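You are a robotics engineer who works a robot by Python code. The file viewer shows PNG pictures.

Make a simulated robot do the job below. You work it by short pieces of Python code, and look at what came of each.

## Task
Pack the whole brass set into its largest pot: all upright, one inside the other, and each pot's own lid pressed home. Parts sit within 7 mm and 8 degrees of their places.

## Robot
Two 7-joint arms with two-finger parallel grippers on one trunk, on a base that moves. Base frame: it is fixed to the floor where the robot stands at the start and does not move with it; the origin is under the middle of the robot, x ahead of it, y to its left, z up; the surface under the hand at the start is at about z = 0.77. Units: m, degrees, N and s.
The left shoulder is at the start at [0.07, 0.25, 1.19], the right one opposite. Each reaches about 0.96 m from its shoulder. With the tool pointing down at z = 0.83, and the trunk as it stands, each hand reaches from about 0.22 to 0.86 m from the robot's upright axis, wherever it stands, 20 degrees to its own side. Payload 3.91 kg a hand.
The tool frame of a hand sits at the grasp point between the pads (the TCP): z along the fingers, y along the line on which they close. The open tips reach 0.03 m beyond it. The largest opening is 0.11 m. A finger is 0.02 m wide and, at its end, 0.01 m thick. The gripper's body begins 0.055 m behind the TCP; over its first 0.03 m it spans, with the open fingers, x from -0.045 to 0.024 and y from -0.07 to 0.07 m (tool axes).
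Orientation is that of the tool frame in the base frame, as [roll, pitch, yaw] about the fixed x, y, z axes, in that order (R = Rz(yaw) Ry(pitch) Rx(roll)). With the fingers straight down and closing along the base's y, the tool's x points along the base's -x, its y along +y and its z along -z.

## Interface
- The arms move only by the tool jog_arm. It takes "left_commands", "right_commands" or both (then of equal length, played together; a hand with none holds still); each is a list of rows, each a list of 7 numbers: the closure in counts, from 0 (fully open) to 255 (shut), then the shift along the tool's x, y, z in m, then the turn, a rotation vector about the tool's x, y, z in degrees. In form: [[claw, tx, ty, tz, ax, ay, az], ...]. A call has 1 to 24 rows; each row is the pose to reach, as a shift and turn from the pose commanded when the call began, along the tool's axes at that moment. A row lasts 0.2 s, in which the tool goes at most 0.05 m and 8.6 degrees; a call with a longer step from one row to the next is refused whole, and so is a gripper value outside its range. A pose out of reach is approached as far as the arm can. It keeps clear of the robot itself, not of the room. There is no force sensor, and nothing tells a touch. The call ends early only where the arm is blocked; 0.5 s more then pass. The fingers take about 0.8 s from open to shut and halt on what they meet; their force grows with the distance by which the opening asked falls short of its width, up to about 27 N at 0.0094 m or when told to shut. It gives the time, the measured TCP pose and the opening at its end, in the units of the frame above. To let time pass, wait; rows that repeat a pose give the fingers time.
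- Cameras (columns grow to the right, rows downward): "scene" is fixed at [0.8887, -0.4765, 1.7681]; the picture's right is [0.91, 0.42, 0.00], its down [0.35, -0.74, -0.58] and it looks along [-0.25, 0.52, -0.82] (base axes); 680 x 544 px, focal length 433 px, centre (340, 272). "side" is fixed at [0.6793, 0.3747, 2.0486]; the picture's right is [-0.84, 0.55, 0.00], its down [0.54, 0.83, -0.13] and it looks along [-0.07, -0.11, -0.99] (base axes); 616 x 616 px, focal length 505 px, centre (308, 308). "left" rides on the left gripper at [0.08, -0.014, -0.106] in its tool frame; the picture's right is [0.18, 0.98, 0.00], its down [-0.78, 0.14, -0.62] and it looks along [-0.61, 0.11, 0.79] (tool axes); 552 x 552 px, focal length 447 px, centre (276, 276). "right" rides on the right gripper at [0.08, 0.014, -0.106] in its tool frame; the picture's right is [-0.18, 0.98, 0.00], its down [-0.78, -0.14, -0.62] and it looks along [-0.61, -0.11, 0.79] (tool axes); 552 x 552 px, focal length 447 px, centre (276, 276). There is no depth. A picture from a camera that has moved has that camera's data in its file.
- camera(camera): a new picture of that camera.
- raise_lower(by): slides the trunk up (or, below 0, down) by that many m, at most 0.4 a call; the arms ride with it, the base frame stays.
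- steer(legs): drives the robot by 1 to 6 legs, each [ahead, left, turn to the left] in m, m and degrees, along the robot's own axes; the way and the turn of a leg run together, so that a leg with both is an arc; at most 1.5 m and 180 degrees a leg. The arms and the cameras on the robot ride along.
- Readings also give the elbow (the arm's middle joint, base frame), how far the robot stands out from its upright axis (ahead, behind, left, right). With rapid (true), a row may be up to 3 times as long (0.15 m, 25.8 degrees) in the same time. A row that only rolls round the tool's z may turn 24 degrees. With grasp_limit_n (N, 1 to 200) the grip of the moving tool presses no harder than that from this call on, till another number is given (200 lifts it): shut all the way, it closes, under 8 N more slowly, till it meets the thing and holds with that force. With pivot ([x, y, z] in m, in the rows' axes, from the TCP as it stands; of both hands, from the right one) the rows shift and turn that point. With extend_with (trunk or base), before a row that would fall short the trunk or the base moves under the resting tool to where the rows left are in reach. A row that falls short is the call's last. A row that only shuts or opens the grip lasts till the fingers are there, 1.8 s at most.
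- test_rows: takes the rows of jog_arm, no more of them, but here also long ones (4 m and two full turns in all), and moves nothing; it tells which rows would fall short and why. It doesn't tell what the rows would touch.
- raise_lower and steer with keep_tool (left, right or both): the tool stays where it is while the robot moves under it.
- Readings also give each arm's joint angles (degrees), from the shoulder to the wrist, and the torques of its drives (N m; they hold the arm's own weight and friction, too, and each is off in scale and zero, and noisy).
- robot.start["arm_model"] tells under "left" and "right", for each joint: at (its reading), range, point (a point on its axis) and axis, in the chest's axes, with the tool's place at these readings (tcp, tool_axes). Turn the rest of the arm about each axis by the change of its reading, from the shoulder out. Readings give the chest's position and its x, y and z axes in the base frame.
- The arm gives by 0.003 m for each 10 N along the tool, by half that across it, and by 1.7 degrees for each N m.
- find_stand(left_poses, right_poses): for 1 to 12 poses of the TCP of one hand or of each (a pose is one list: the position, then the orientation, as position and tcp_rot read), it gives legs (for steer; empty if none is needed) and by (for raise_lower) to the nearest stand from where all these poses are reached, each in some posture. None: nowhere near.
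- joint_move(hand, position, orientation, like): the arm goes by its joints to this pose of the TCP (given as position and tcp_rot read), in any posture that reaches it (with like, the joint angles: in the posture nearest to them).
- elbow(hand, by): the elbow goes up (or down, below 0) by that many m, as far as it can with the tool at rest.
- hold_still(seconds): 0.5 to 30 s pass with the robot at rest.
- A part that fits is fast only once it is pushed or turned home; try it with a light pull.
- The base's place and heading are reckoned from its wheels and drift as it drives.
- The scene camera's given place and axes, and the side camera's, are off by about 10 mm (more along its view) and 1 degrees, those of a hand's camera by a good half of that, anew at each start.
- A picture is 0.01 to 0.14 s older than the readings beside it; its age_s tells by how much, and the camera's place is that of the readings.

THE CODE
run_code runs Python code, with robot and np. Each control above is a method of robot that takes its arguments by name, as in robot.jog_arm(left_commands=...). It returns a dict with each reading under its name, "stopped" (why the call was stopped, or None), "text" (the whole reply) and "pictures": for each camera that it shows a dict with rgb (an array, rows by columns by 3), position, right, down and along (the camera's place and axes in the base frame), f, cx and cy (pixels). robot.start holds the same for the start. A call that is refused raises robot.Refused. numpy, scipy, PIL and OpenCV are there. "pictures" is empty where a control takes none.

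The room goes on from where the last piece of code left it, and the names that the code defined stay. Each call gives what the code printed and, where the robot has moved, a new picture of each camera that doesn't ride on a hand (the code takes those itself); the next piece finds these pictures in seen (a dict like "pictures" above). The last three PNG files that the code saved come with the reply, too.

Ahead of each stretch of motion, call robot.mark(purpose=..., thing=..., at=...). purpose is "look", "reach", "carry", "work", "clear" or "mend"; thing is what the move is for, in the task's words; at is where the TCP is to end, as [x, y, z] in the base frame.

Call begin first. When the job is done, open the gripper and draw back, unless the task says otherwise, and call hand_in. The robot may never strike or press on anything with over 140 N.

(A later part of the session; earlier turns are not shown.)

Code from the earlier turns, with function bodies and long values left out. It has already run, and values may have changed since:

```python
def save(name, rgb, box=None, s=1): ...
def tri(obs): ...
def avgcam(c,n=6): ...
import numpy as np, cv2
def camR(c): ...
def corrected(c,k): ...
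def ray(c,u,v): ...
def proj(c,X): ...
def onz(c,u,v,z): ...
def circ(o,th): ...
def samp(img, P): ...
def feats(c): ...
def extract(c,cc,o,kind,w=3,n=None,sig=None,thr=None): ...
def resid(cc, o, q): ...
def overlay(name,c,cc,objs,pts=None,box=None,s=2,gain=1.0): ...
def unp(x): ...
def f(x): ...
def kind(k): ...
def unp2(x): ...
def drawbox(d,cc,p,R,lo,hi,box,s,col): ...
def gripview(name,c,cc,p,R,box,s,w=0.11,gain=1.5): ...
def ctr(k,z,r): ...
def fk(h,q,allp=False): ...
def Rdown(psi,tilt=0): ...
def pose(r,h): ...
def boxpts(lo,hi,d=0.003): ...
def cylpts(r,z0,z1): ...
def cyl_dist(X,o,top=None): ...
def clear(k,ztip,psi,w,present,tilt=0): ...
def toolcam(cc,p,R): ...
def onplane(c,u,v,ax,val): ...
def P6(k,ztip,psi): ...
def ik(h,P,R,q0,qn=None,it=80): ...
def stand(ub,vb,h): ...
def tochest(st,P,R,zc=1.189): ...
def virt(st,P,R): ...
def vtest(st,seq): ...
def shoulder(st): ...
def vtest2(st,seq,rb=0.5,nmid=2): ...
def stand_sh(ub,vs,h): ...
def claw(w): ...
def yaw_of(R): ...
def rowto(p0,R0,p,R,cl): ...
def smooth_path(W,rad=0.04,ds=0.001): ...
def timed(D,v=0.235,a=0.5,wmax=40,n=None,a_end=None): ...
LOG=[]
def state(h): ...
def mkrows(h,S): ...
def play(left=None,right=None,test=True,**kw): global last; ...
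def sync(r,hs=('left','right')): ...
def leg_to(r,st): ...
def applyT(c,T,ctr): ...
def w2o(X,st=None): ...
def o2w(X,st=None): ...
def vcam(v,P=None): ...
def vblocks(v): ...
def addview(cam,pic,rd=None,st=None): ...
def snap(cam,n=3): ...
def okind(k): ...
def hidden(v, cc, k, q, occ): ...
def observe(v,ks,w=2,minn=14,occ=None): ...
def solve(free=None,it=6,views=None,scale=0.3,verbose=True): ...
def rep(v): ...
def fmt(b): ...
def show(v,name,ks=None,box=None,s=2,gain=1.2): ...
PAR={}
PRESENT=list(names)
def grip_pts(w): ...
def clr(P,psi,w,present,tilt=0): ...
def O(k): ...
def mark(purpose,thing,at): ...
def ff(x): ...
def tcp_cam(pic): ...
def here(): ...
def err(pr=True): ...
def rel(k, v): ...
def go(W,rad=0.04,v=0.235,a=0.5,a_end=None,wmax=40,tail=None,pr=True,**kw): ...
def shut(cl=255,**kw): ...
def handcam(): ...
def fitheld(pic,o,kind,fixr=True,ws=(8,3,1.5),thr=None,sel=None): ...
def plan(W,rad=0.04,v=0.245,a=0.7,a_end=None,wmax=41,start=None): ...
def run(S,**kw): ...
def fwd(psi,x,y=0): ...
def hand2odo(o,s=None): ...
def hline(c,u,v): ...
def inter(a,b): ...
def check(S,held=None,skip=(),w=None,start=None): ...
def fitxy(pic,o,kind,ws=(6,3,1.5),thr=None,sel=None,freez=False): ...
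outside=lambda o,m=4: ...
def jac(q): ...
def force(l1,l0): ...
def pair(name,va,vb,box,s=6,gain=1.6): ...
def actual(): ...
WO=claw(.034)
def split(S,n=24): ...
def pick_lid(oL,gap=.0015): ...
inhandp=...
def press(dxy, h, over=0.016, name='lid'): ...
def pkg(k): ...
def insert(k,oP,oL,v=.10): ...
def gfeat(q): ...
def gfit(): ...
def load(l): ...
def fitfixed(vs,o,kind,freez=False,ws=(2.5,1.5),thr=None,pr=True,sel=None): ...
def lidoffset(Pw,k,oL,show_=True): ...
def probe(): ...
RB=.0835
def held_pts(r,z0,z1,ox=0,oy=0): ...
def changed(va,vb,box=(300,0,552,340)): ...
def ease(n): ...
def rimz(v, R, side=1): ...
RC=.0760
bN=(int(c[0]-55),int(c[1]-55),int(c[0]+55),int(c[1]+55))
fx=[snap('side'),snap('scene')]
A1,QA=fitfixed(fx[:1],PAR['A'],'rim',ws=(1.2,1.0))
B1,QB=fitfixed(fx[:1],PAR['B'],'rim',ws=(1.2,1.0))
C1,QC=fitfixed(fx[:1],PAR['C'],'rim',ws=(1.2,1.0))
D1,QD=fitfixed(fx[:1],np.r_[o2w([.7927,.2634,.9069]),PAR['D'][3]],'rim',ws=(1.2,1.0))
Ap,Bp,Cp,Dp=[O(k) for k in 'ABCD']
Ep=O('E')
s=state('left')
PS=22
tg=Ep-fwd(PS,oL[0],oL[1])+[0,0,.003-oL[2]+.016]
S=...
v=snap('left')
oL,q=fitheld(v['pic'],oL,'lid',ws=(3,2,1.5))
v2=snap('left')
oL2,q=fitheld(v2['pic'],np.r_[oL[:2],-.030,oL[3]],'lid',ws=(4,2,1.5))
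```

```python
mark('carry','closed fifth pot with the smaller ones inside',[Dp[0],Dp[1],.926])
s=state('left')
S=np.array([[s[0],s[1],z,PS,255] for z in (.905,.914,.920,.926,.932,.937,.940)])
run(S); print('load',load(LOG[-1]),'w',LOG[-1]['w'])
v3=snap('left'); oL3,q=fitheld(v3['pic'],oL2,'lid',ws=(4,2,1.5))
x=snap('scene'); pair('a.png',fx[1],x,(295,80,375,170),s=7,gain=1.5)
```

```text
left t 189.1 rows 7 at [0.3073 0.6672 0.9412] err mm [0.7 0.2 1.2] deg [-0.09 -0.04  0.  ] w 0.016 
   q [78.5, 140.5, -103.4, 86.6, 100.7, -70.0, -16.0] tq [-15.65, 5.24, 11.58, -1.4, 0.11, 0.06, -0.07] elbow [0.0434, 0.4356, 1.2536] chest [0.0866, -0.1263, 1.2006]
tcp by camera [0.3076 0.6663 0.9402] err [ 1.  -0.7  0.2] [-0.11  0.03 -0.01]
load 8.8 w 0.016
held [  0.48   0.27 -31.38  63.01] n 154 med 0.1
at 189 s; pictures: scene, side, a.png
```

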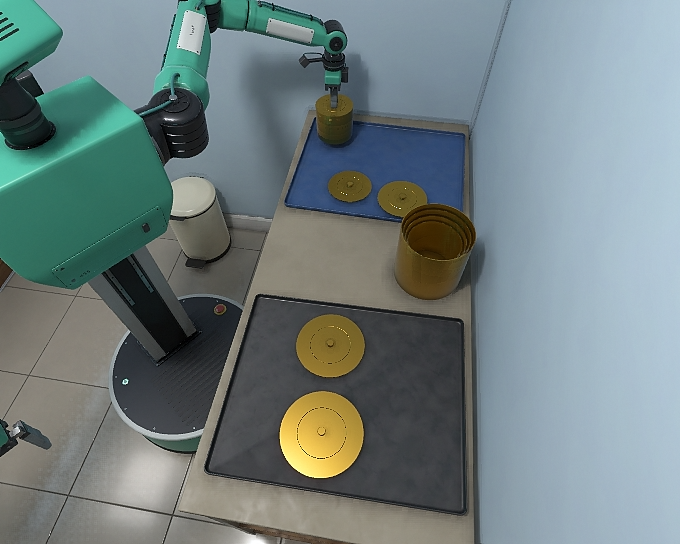

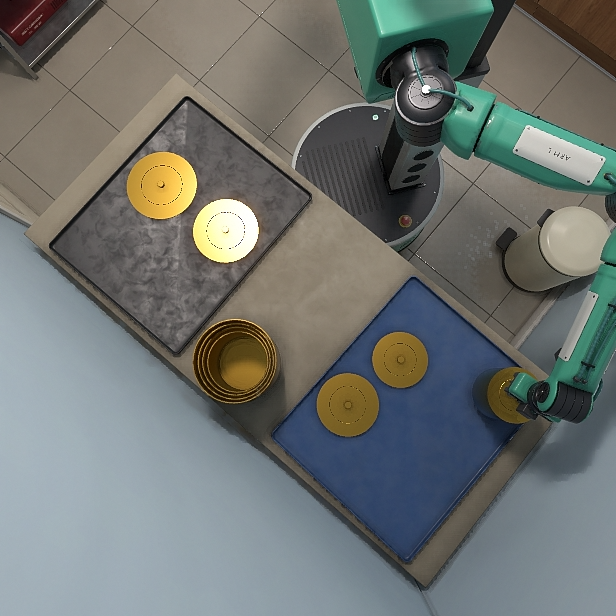

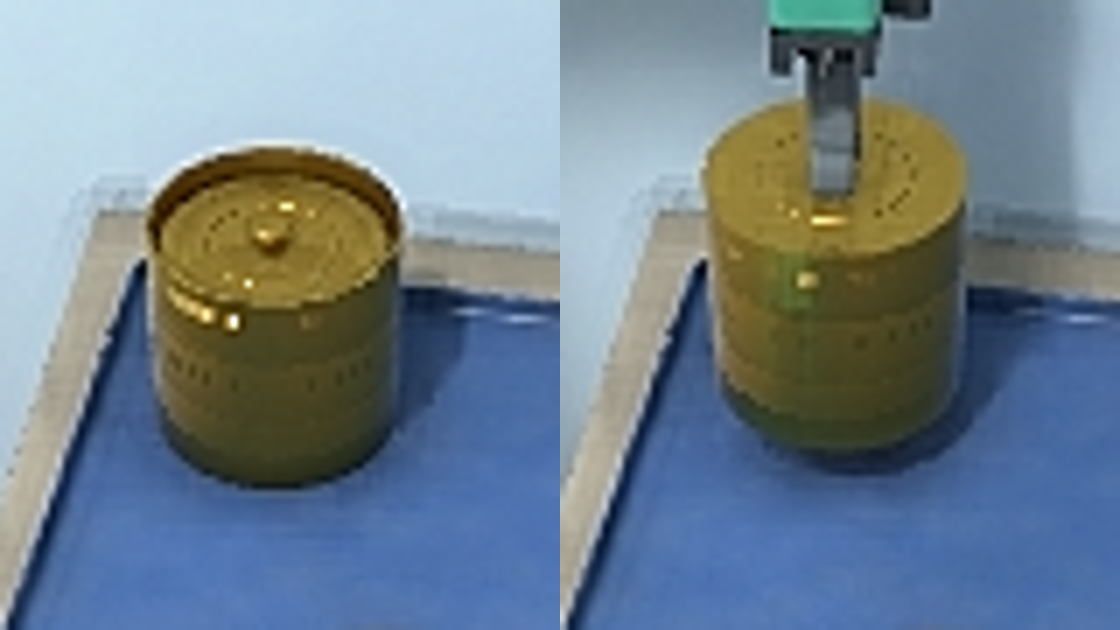

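```python
HE=(.063,.031,.1405); s=state('left'); oL=oL3
tg=np.r_[(Dp*.7+Cp*.3-fwd(17,oL[0],oL[1]))[:2],1.112]
S=plan([[.345,.645,1.0,PS,255],[.60,.45,1.128,19,255],[*tg,17,255]],rad=[0,.05,.12,0],v=.21,a=.35,a_end=.22)
print(S[:,:4].round(3))
if check(S,held=HE,skip=('E',),w=.016)>.012:
    run(S); PRESENT.remove('E'); print('load',load(LOG[-1]),'w',LOG[-1]['w'])
    v=snap('left'); oL,q=fitheld(v['pic'],oL,'lid',ws=(4,2,1.5))
    overlay('a.png',v['pic'],handcam(),{'':oL,' ':inhandp(Dp,PAR['D'][3]),'  ':inhandp(Ap,PAR['A'][3])},[q],s=1.5,gain=1.2)
    d,d2=lidoffset(PAR['D'],'L5',oL)
    x=snap('scene'); Lw=np.r_[o2w(Dp-d),.0626]; bot=np.r_[Lw[:2],Lw[2]-.109,.0625]
    overlay('c.png',x['pic'],vcam(x),{'':Lw,' ':bot,'  ':PAR['A']},None,box=(380,150,500,270),s=8,gain=1.5)
```

```text
[[ 0.311  0.664  0.947 22.   ]
 [ 0.323  0.658  0.965 21.998]
 [ 0.344  0.644  0.991 21.918]
 [ 0.372  0.624  1.013 21.673]
 [ 0.403  0.601  1.029 21.318]
 [ 0.434  0.577  1.045 20.955]
 [ 0.465  0.554  1.06  20.593]
 [ 0.495  0.53   1.075 20.231]
 [ 0.526  0.506  1.091 19.869]
 [ 0.557  0.481  1.103 19.51 ]
 [ 0.588  0.455  1.113 19.158]
 [ 0.619  0.428  1.119 18.814]
 [ 0.65   0.4    1.122 18.482]
 [ 0.68   0.371  1.121 18.162]
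 [ 0.71   0.342  1.119 17.852]
 [ 0.739  0.314  1.116 17.555]
 [ 0.761  0.292  1.115 17.32 ]
 [ 0.778  0.276  1.113 17.149]
 [ 0.788  0.266  1.112 17.042]
 [ 0.792  0.262  1.112 17.   ]]
rows 20 clearance ['A 20 mm @20', 'back 71 mm @20', 'leftw 99 mm @1', 'L4 100 mm @4']
left t 194.1 rows 20 at [0.7891 0.2624 1.1113] err mm [-2.7  0.3 -0.7] deg [ 0.25 -0.13  0.2 ] w 0.016 
   q [68.0, 72.6, -45.1, 86.0, 80.9, -113.0, 44.8] tq [20.48, 9.24, 11.85, 3.39, 0.18, 0.1, -0.05] elbow [0.474, 0.4019, 1.1618] chest [0.0899, -0.1294, 1.1981]
tcp by camera [0.7917 0.2612 1.1114] err [-0.1 -0.9 -0.6] [ 0.2  -0.05  0.13]
load 10.4 w 0.016
held [  0.56   0.24 -31.66  63.01] n 95 med 0.12
fixed fit odo [0.7913 0.261  1.0797] n [47, 101] med 0.11
fixed fit odo [0.7914 0.2607 1.0805] n [48, 103] med 0.1
pot-lid mm: by fixed [   0.9    2.  -172.8] free z [   0.7    2.2 -173.6] by readings [   1.3    0.8 -172.8]
at 194 s; pictures: scene, side, a.png, b.png, c.png
```

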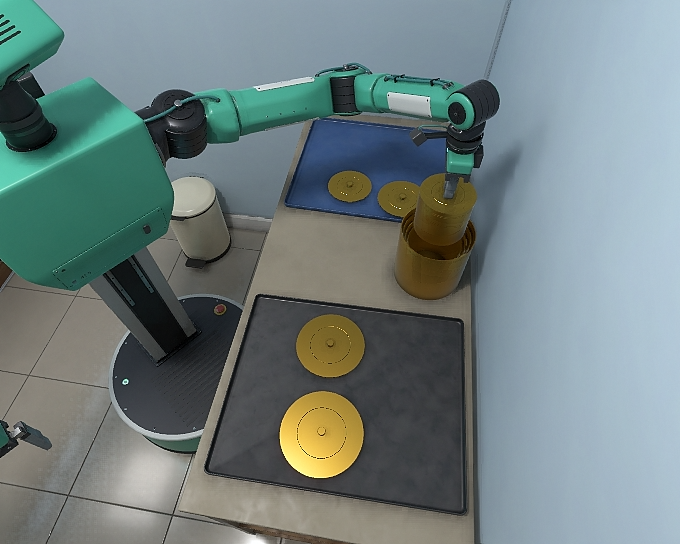

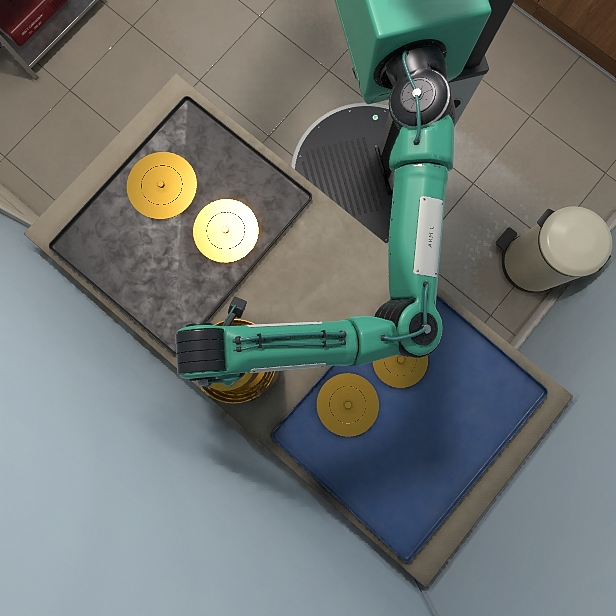

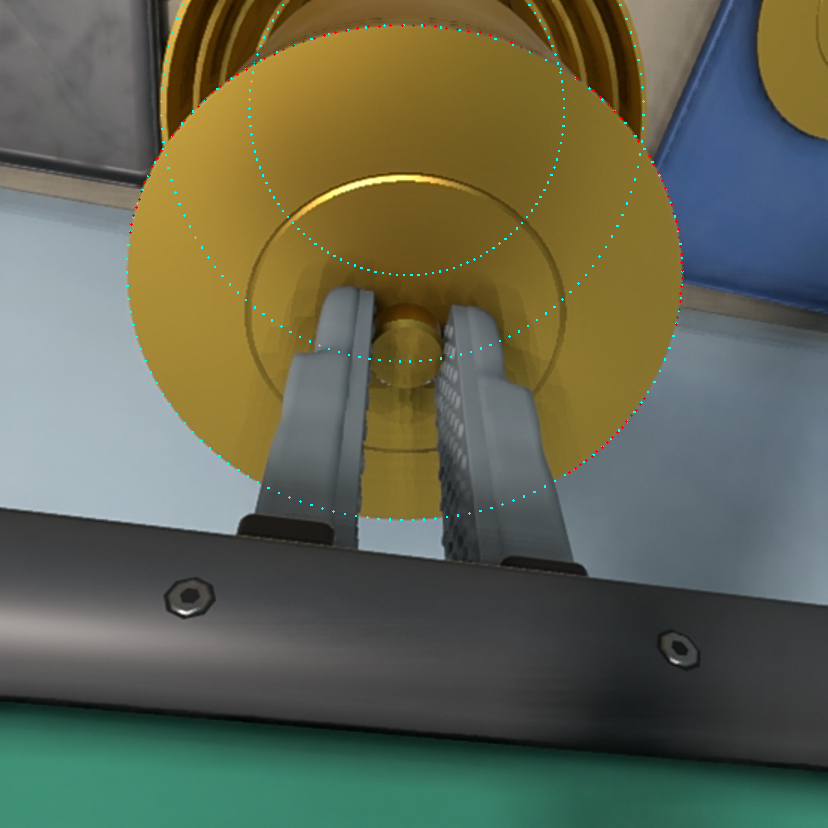

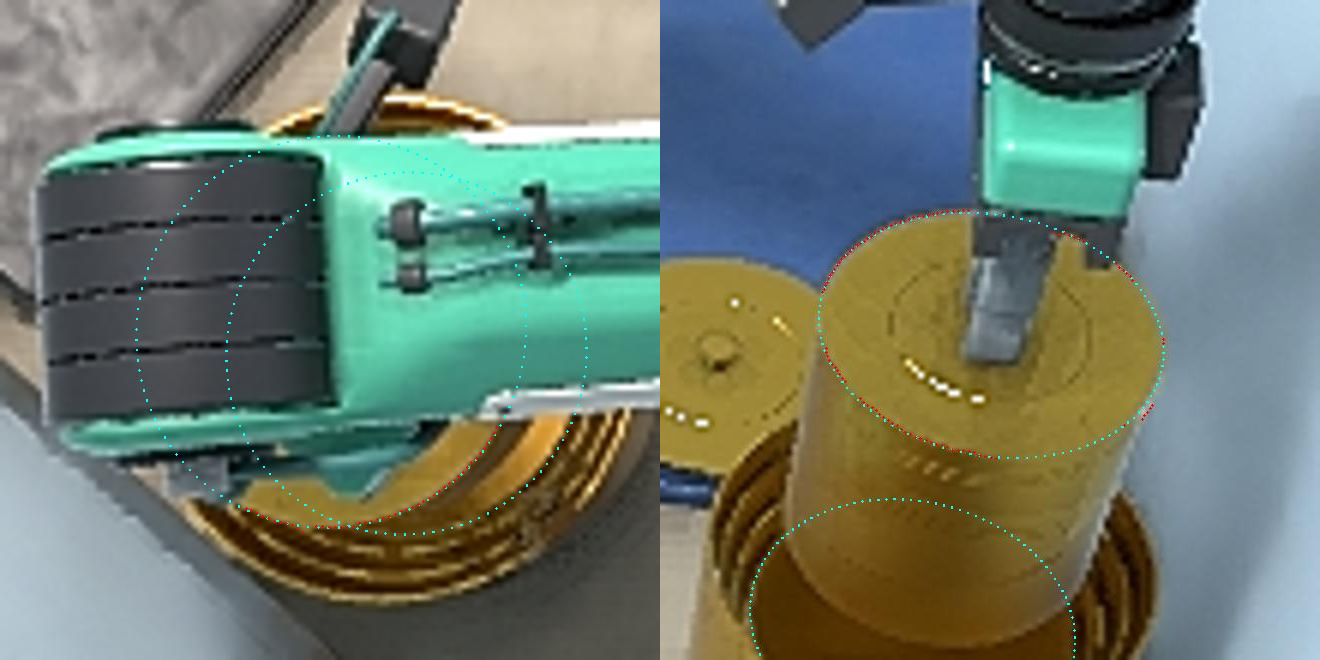

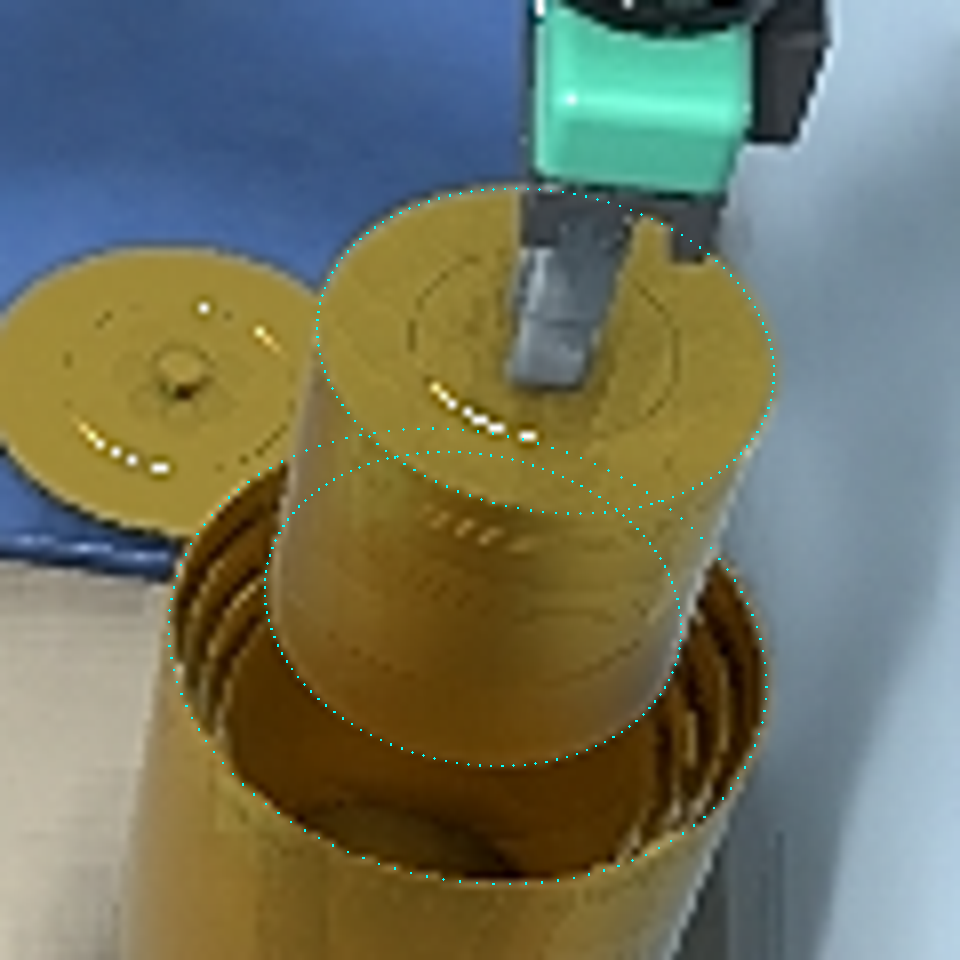

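```python
s=state('left'); tg=np.r_[s[:2]+[.0003,.0018],.9235]
S=plan([[tg[0],tg[1],1.08,17,255],[*tg,17,255]],rad=.01,v=.11,a=.3,a_end=.08)
print(S[:,2].round(4))
run(S); print('load',load(LOG[-1]),'w',LOG[-1]['w'],'actual',actual().round(4))
v=snap('left'); oL,q=fitheld(v['pic'],oL,'lid',ws=(3,2,1.5))
overlay('a.png',v['pic'],handcam(),{'':oL,' ':inhandp(Dp,PAR['D'][3]),'  ':inhandp(Cp,PAR['C'][3])},[q],s=1.7,gain=1.4)
```

```text
[1.1049 1.087  1.0657 1.0445 1.0232 1.0019 0.9818 0.9646 0.9505 0.9393
 0.9311 0.9258 0.9235]
left t 197.1 rows 13 at [0.7912 0.2643 0.9245] err mm [-0.9  0.4  1. ] deg [ 0.18 -0.26  0.3 ] w 0.016 
   q [48.1, 74.2, -49.3, 86.5, 79.3, -89.0, 44.4] tq [17.46, 14.38, 10.34, 3.7, 0.16, -0.21, 0.0] elbow [0.4491, 0.4155, 1.124] chest [0.0895, -0.1297, 1.1982]
tcp by camera [0.7906 0.2631 0.9243] err [-1.5 -0.7  0.8] [ 0.17 -0.11  0.19]
load 4.7 w 0.016 actual [0.7909 0.2637 0.9244]
held [  0.54   0.24 -31.73  63.01] n 135 med 0.11
at 197 s; pictures: scene, side, a.png
```

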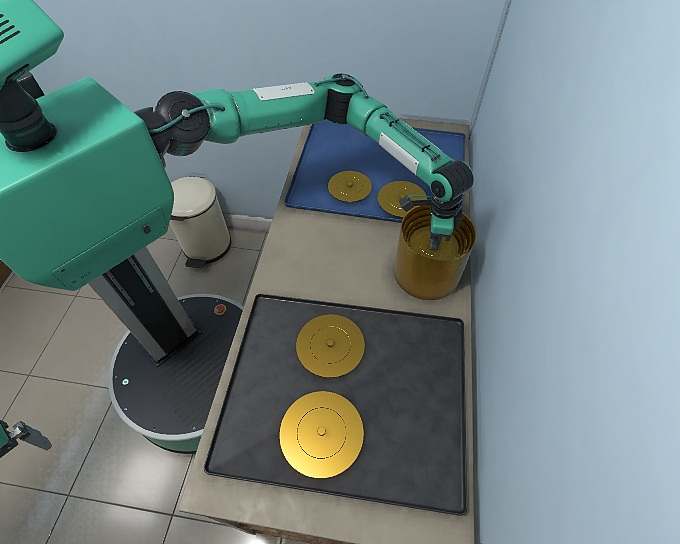

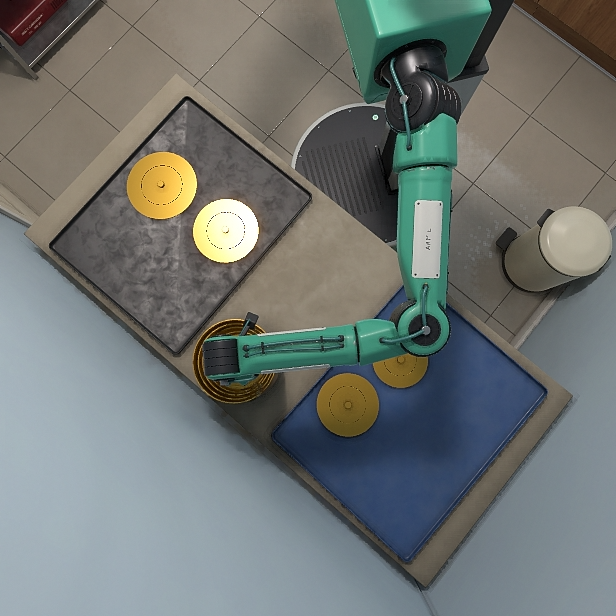

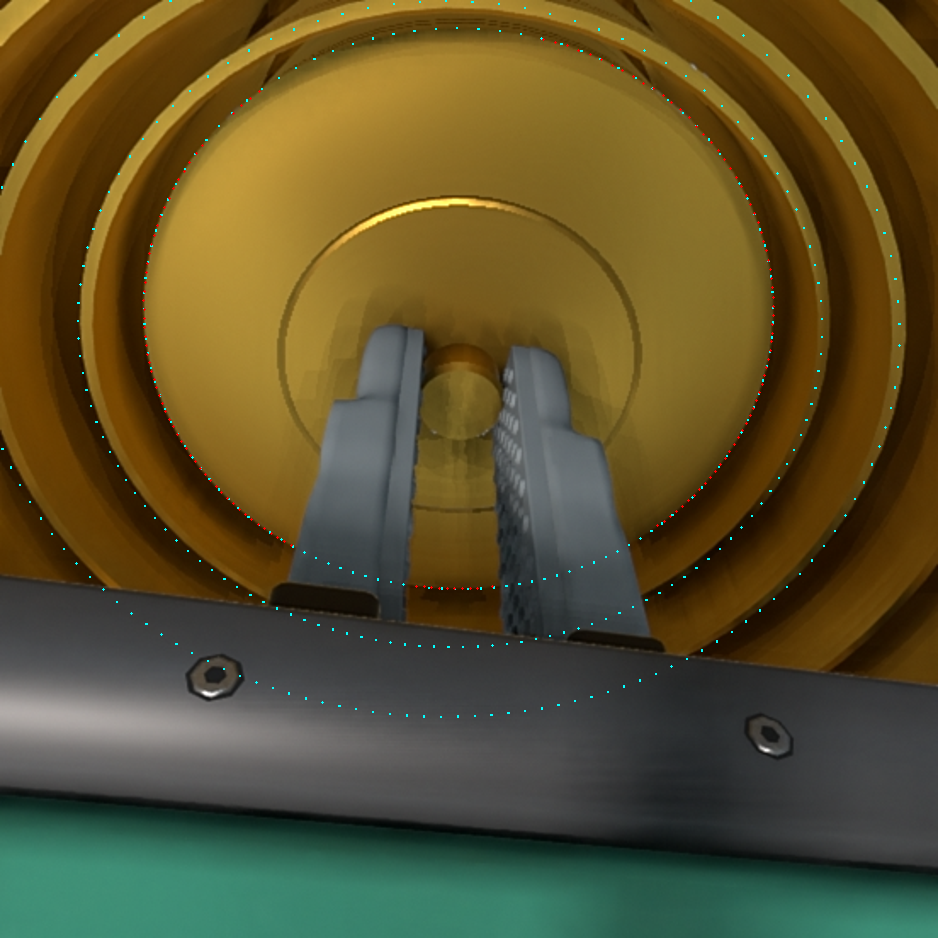

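```python
s=state('left')
mark('clear','closed fifth pot',[s[0],s[1],1.0])
shut(WO)
L4p=O('L4'); print(L4p)
S=plan([[s[0],s[1],1.03,17,WO],[.62,.37,.99,20,WO],[L4p[0],L4p[1],.905,22,WO],[L4p[0],L4p[1],.845,22,WO]],rad=[0,.04,.08,.04,0],v=.245,a=.6,a_end=.25)
print(S[:,:4].round(3))
if check(S[3:],start=S[2])>.015:
    mark('reach',"fourth pot's lid",L4p+[0,0,.0315])
    run(S)
    v=snap('left'); fx=[snap('side'),snap('scene')]
    oL,q=fitxy(v['pic'],inhandp(L4p,PAR['L4'][3]),'lid',freez=True); print('pred',(inhandp(L4p,PAR['L4'][3])*1000).round(1))
    overlay('a.png',v['pic'],handcam(),{'':oL},[q],s=1.5,gain=1.2)
    A1,QA=fitfixed(fx[:1],PAR['A'],'rim',ws=(1.2,1.0)); B1,QB=fitfixed(fx[:1],PAR['B'],'rim',ws=(1.2,1.0)); C1,QC=fitfixed(fx[:1],PAR['C'],'rim',ws=(1.2,1.0))
    D1,QD=fitfixed(fx[:1],PAR['D'],'rim',ws=(1.0,.8))
    overlay('b.png',fx[0]['pic'],vcam(fx[0]),{'':A1,' ':B1,'  ':C1,'   ':D1},[QD[0]],box=bN,s=8,gain=1.3)
```

```text
left t 197.7 rows 1 at [0.7913 0.2624 0.9247] err mm [-0.8 -1.5  1.2] deg [ 0.12 -0.07  0.2 ] w 0.0341 
   q [48.0, 74.1, -49.3, 86.4, 79.3, -89.0, 44.4] tq [14.59, 12.76, 8.37, 2.52, 0.19, 0.09, -0.12] elbow [0.4491, 0.4155, 1.124] chest [0.0885, -0.1291, 1.1986]
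[0.4577315  0.46916327 0.78067551]
[[ 0.792  0.264  0.937 17.   ]
 [ 0.792  0.264  0.973 17.   ]
 [ 0.784  0.269  1.018 17.14 ]
 [ 0.745  0.293  1.019 17.82 ]
 [ 0.705  0.317  1.01  18.511]
 [ 0.666  0.342  1.    19.193]
 [ 0.627  0.366  0.988 19.815]
 [ 0.589  0.389  0.972 20.367]
 [ 0.551  0.412  0.954 20.848]
 [ 0.514  0.435  0.935 21.304]
 [ 0.481  0.455  0.916 21.719]
 [ 0.462  0.467  0.891 21.95 ]
 [ 0.458  0.469  0.867 22.   ]
 [ 0.458  0.469  0.851 22.   ]
 [ 0.458  0.469  0.845 22.   ]]
rows 12 clearance ['A 25 mm @3', 'L4 26 mm @12', 'L3 87 mm @12', 'back 87 mm @1']
left t 201.7 rows 15 at [0.4559 0.4688 0.8459] err mm [-1.8 -0.4  0.9] deg [-0.13  0.06 -0.1 ] w 0.0341 
   q [47.3, 119.9, -99.2, 110.6, 96.4, -39.4, 26.4] tq [-4.03, 14.7, 5.51, -0.26, 0.17, -0.02, -0.01] elbow [0.2145, 0.4654, 1.3203] chest [0.0876, -0.1283, 1.1992]
tcp by camera [0.4577 0.4678 0.8455] err [-0.1 -1.4  0.5] [-0.04  0.04 -0.16]
fit [  2.04   0.81 -64.97  70.45] n 212 med 0.09
pred [  1.2   0.5 -65.   70.4]
fixed fit odo [0.7927 0.2617 0.9511] n [200] med 0.1
fixed fit odo [0.792  0.2624 0.9366] n [200] med 0.1
fixed fit odo [0.7922 0.2613 0.922 ] n [195] med 0.1
fixed fit odo [0.792  0.263  0.9069] n [200] med 0.09
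at 202 s; pictures: scene, side, a.png, b.png
```

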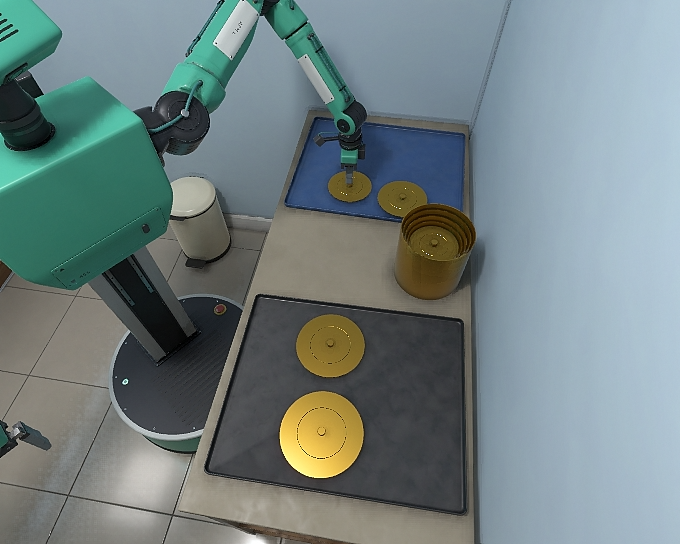

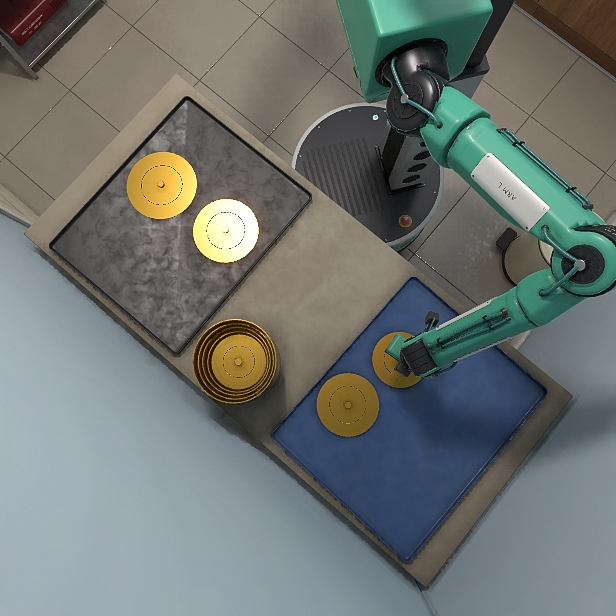

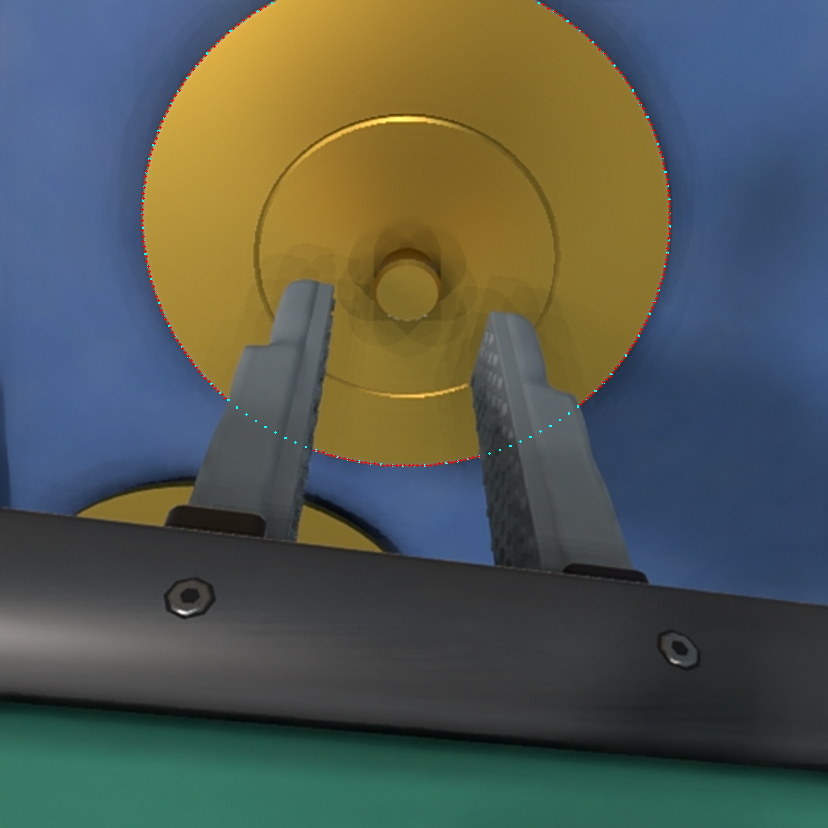

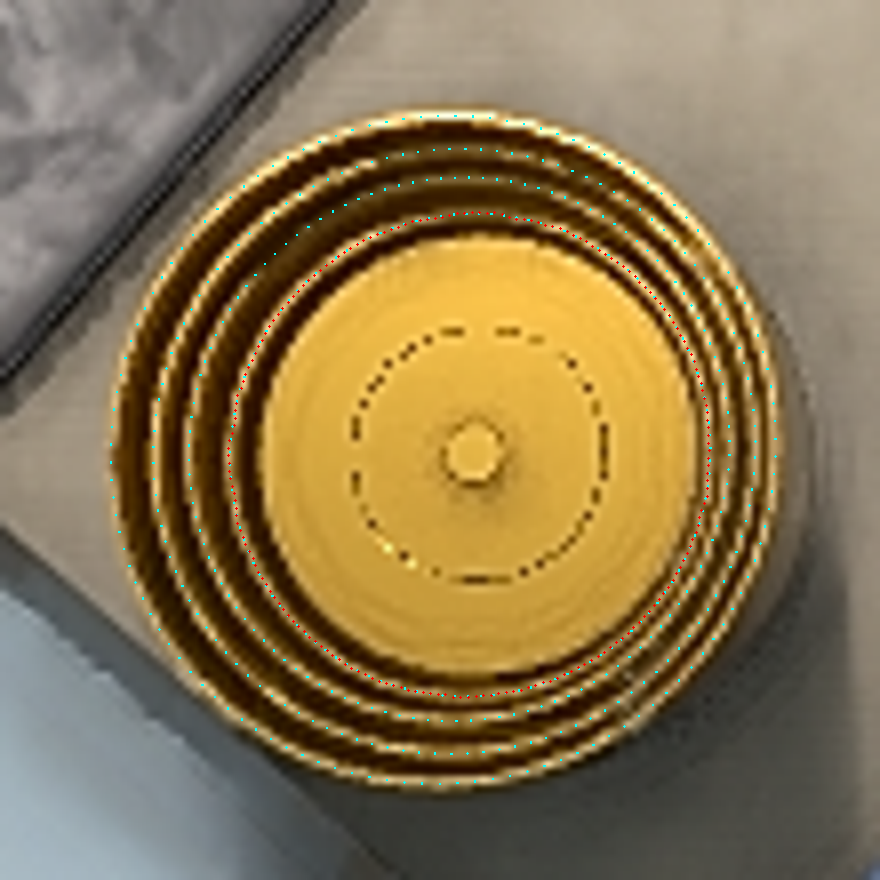

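```python
PAR['D']=D1; Dp=O('D')
v,oL,q=pick_lid(oL); print('w',LOG[-1]['w'])
assert abs(LOG[-1]['w']-.016)<.002
s=state('left')
tg=(Dp*.6+Cp*.4)-fwd(17,oL[0],oL[1])+[.0006,.0010,0]; tg[2]=Cp[2]+.0135-oL[2]
S=plan([[s[0]+.004,s[1]-.002,.875,22,255],[.60,.38,1.02,20,255],[tg[0],tg[1],1.03,17,255],[*tg,17,255]],rad=[0,.04,.08,.035,0],v=.24,a=.55,a_end=.2)
print(S[:,:4].round(3))
check(S[:-3],held=(.0701,.0315,.040),skip=('L4',),w=.016)
```

```text
left t 203.5 rows 6 at [0.4589 0.4706 0.8131] err mm [-0.4 -0.1  1.6] deg [-0.17  0.15 -0.1 ] w 0.0158 
   q [46.7, 115.6, -102.3, 107.7, 95.1, -35.6, 27.8] tq [-3.14, 15.41, 5.29, 0.24, 0.06, 0.03, 0.01] elbow [0.2403, 0.4753, 1.302] chest [0.0877, -0.1283, 1.1992]
tcp by camera [0.4607 0.4689 0.8121] err [ 1.4 -1.8  0.6] [-0.08  0.05 -0.19]
held [ -1.15   0.26 -31.63  70.45] n 143 med 0.09
w 0.0158
[[ 0.46   0.47   0.824 22.   ]
 [ 0.464  0.468  0.855 21.975]
 [ 0.482  0.456  0.894 21.724]
 [ 0.51   0.438  0.925 21.31 ]
 [ 0.539  0.419  0.955 20.89 ]
 [ 0.569  0.4    0.985 20.455]
 [ 0.603  0.379  1.007 19.949]
 [ 0.64   0.356  1.02  19.382]
 [ 0.679  0.333  1.024 18.782]
 [ 0.718  0.309  1.026 18.177]
 [ 0.753  0.288  1.028 17.632]
 [ 0.782  0.271  1.025 17.191]
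 [ 0.793  0.264  1.003 17.008]
 [ 0.794  0.263  0.984 17.   ]
 [ 0.794  0.263  0.972 17.   ]
 [ 0.794  0.263  0.967 17.   ]]
rows 13 clearance ['A 12 mm @13', 'L3 22 mm @1', 'back 67 mm @13', 'L2 266 mm @13']
at 204 s; pictures: scene, side
```

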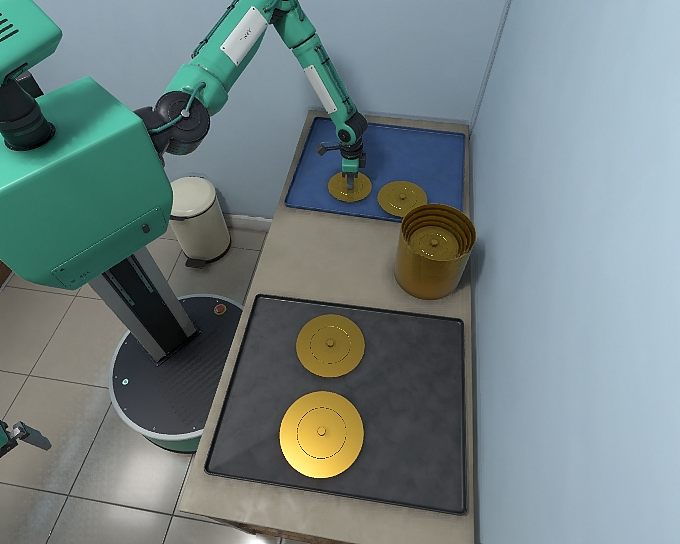

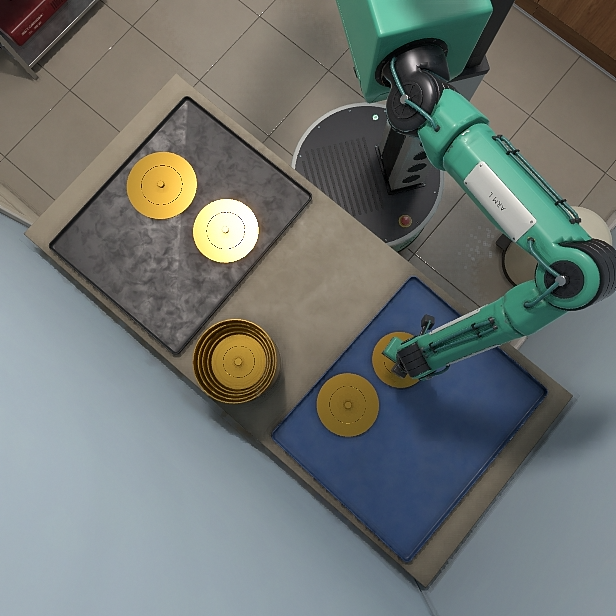

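```python
mark('carry',"fourth pot's lid",[tg[0],tg[1],Dp[2]+.0345])
run(S); PRESENT.remove('L4')
v=snap('left'); oL,q=fitheld(v['pic'],oL,'lid',ws=(3,2,1.5))
oB,qb=fitxy(v['pic'],inhandp(Bp,RB),'rim',ws=(8,4,2),sel=outside(oL,8),freez=False); print('pred B',(inhandp(Bp,RB)*1000).round(1))
overlay('a.png',v['pic'],handcam(),{'':oL,' ':oB,'  ':inhandp(Cp,RC)},[q,qb],s=1.7,gain=1.3)
d,d2=lidoffset(PAR['D'],'L4',oL)
print('D-lid by hand cam',((fwd(17,*(oB[:2]-oL[:2]))+Dp-Bp)[:2]*1000).round(1))
```

```text
left t 207.3 rows 16 at [0.7926 0.2643 0.966 ] err mm [-1.3  0.9 -1.1] deg [ 0.12 -0.07  0.  ] w 0.0158 
   q [48.5, 73.8, -43.9, 86.9, 78.8, -94.9, 43.8] tq [15.1, 14.41, 9.39, 2.96, 0.2, 0.07, -0.08] elbow [0.4533, 0.4149, 1.129] chest [0.0884, -0.1293, 1.2014]
tcp by camera [0.7934 0.2645 0.9673] err [-0.4  1.1  0.1] [ 0.16 -0.05 -0.06]
held [ -1.09   0.25 -31.64  70.45] n 143 med 0.1
fit [ -0.94  -0.22 -30.03  83.5 ] n 72 med 0.53
pred B [ -1.6  -1.6 -30.   83.5]
fixed fit odo [0.7918 0.263  0.935 ] n [79, 171] med 0.1
fixed fit odo [0.7919 0.2629 0.9353] n [79, 171] med 0.1
pot-lid mm: by fixed [  0.2  -0.1 -28.1] free z [  0.2   0.1 -28.4] by readings [  0.1  -1.3 -28.1]
D-lid by hand cam [0.3 0.2]
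at 207 s; pictures: scene, side, a.png, b.png
```

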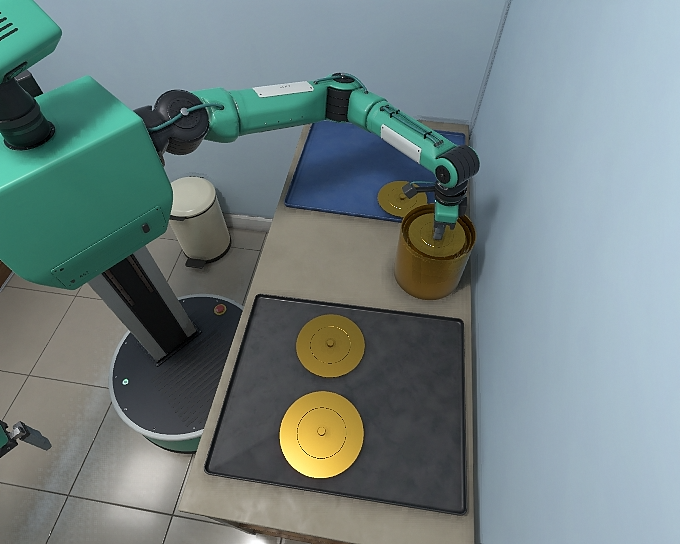

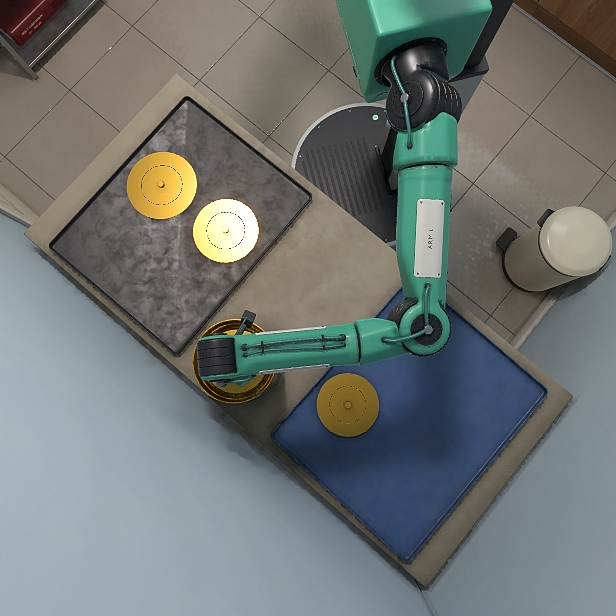

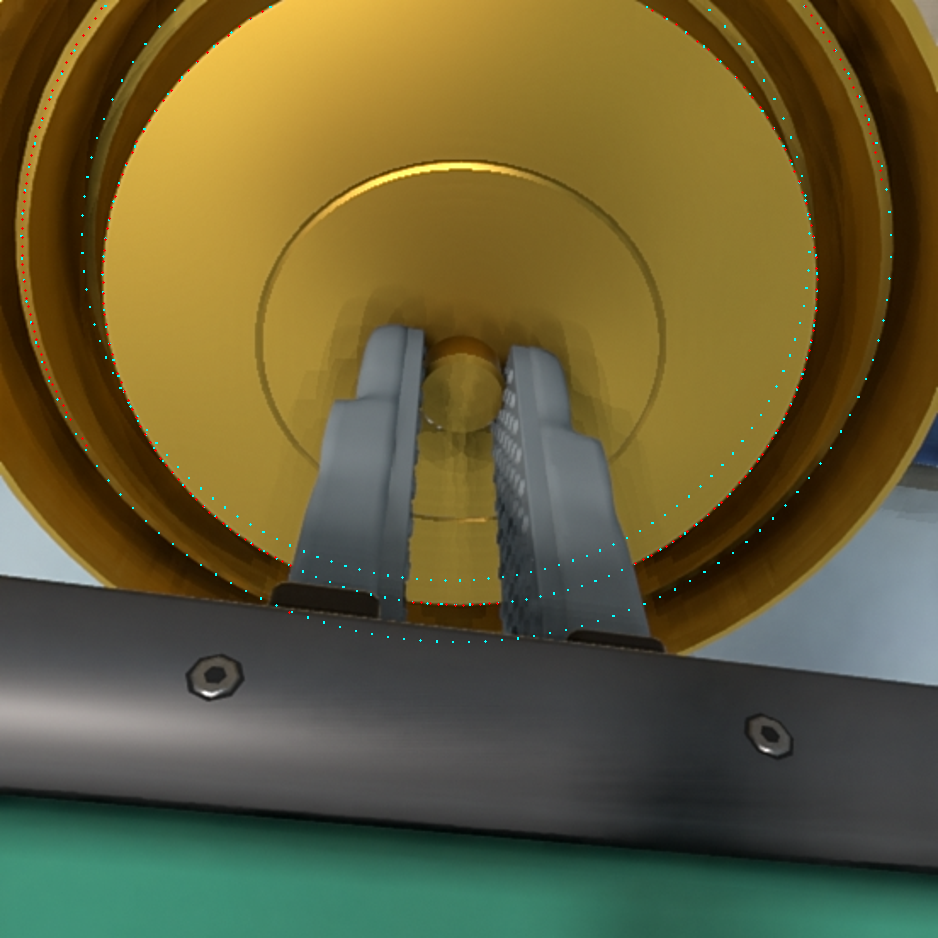

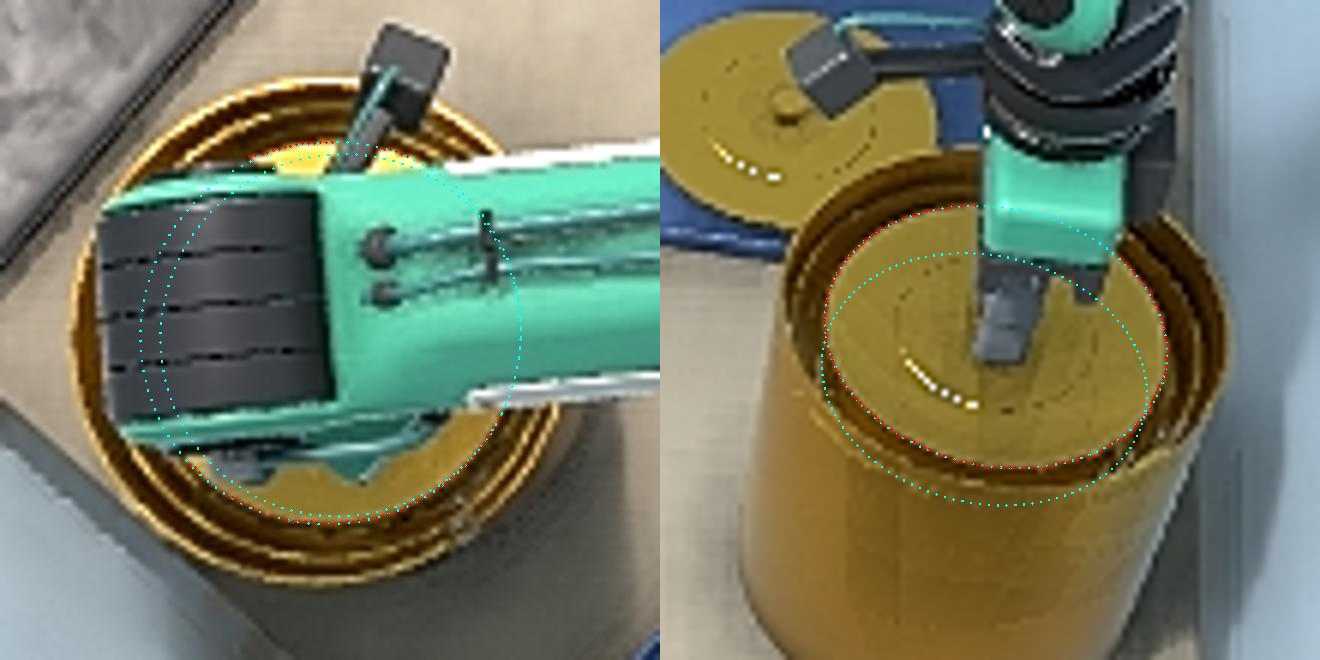

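```python
press(np.array([.0003,.0001,0]),.0258,over=.0175,name="fourth pot's lid")
print('load',load(LOG[-1]),'actual',actual().round(4))
v2=snap('left'); oL2,q=fitheld(v2['pic'],oL,'lid',ws=(4,2,1.5))
oC_,qc=fitxy(v2['pic'],inhandp(Cp,RC),'rim',ws=(10,5,2.5),sel=outside(oL2,8),freez=True); print('pred C',(inhandp(Cp,RC)*1000).round(1), 'lid top below C rim mm',(oC_[2]-oL2[2])*1000)
overlay('a.png',v2['pic'],handcam(),{'':oL2,' ':oC_},[q,qc],s=1.7,gain=1.3)
d,d2=lidoffset(PAR['D'],'L4',oL2)
```

```text
left t 209.3 rows 9 at [0.7928 0.2627 0.9399] err mm [-1.4 -0.8 16.1] deg [ 0.15 -0.48  0.1 ] w 0.0158 
   q [45.9, 72.9, -44.5, 85.5, 77.7, -91.3, 43.2] tq [0.62, 5.27, -0.33, 1.99, 0.44, 0.6, 0.05] elbow [0.4499, 0.4119, 1.1222] chest [0.0847, -0.1311, 1.2023]
tcp by camera [0.7936 0.263  0.9383] err [-0.6 -0.5 14.4] [ 0.25 -0.62  0.15]
force -29.533333644150964
load -29.0 actual [0.7932 0.2629 0.9391]
held [ -1.29   0.27 -31.5   70.45] n 135 med 0.27
fit [ -1.99  -1.39 -19.53  76.  ] n 146 med 0.36
pred C [ -1.4  -1.2 -17.1  76. ] lid top below C rim mm 11.966794680478346
fixed fit odo [0.7923 0.2624 0.9076] n [62, 96] med 0.11
fixed fit odo [0.7924 0.262  0.9084] n [68, 96] med 0.11
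pot-lid mm: by fixed [-0.2  0.5 -0.7] free z [-0.3  1.  -1.5] by readings [ 0.2  0.2 -0.7]
at 209 s; pictures: scene, side, a.png, b.png
```

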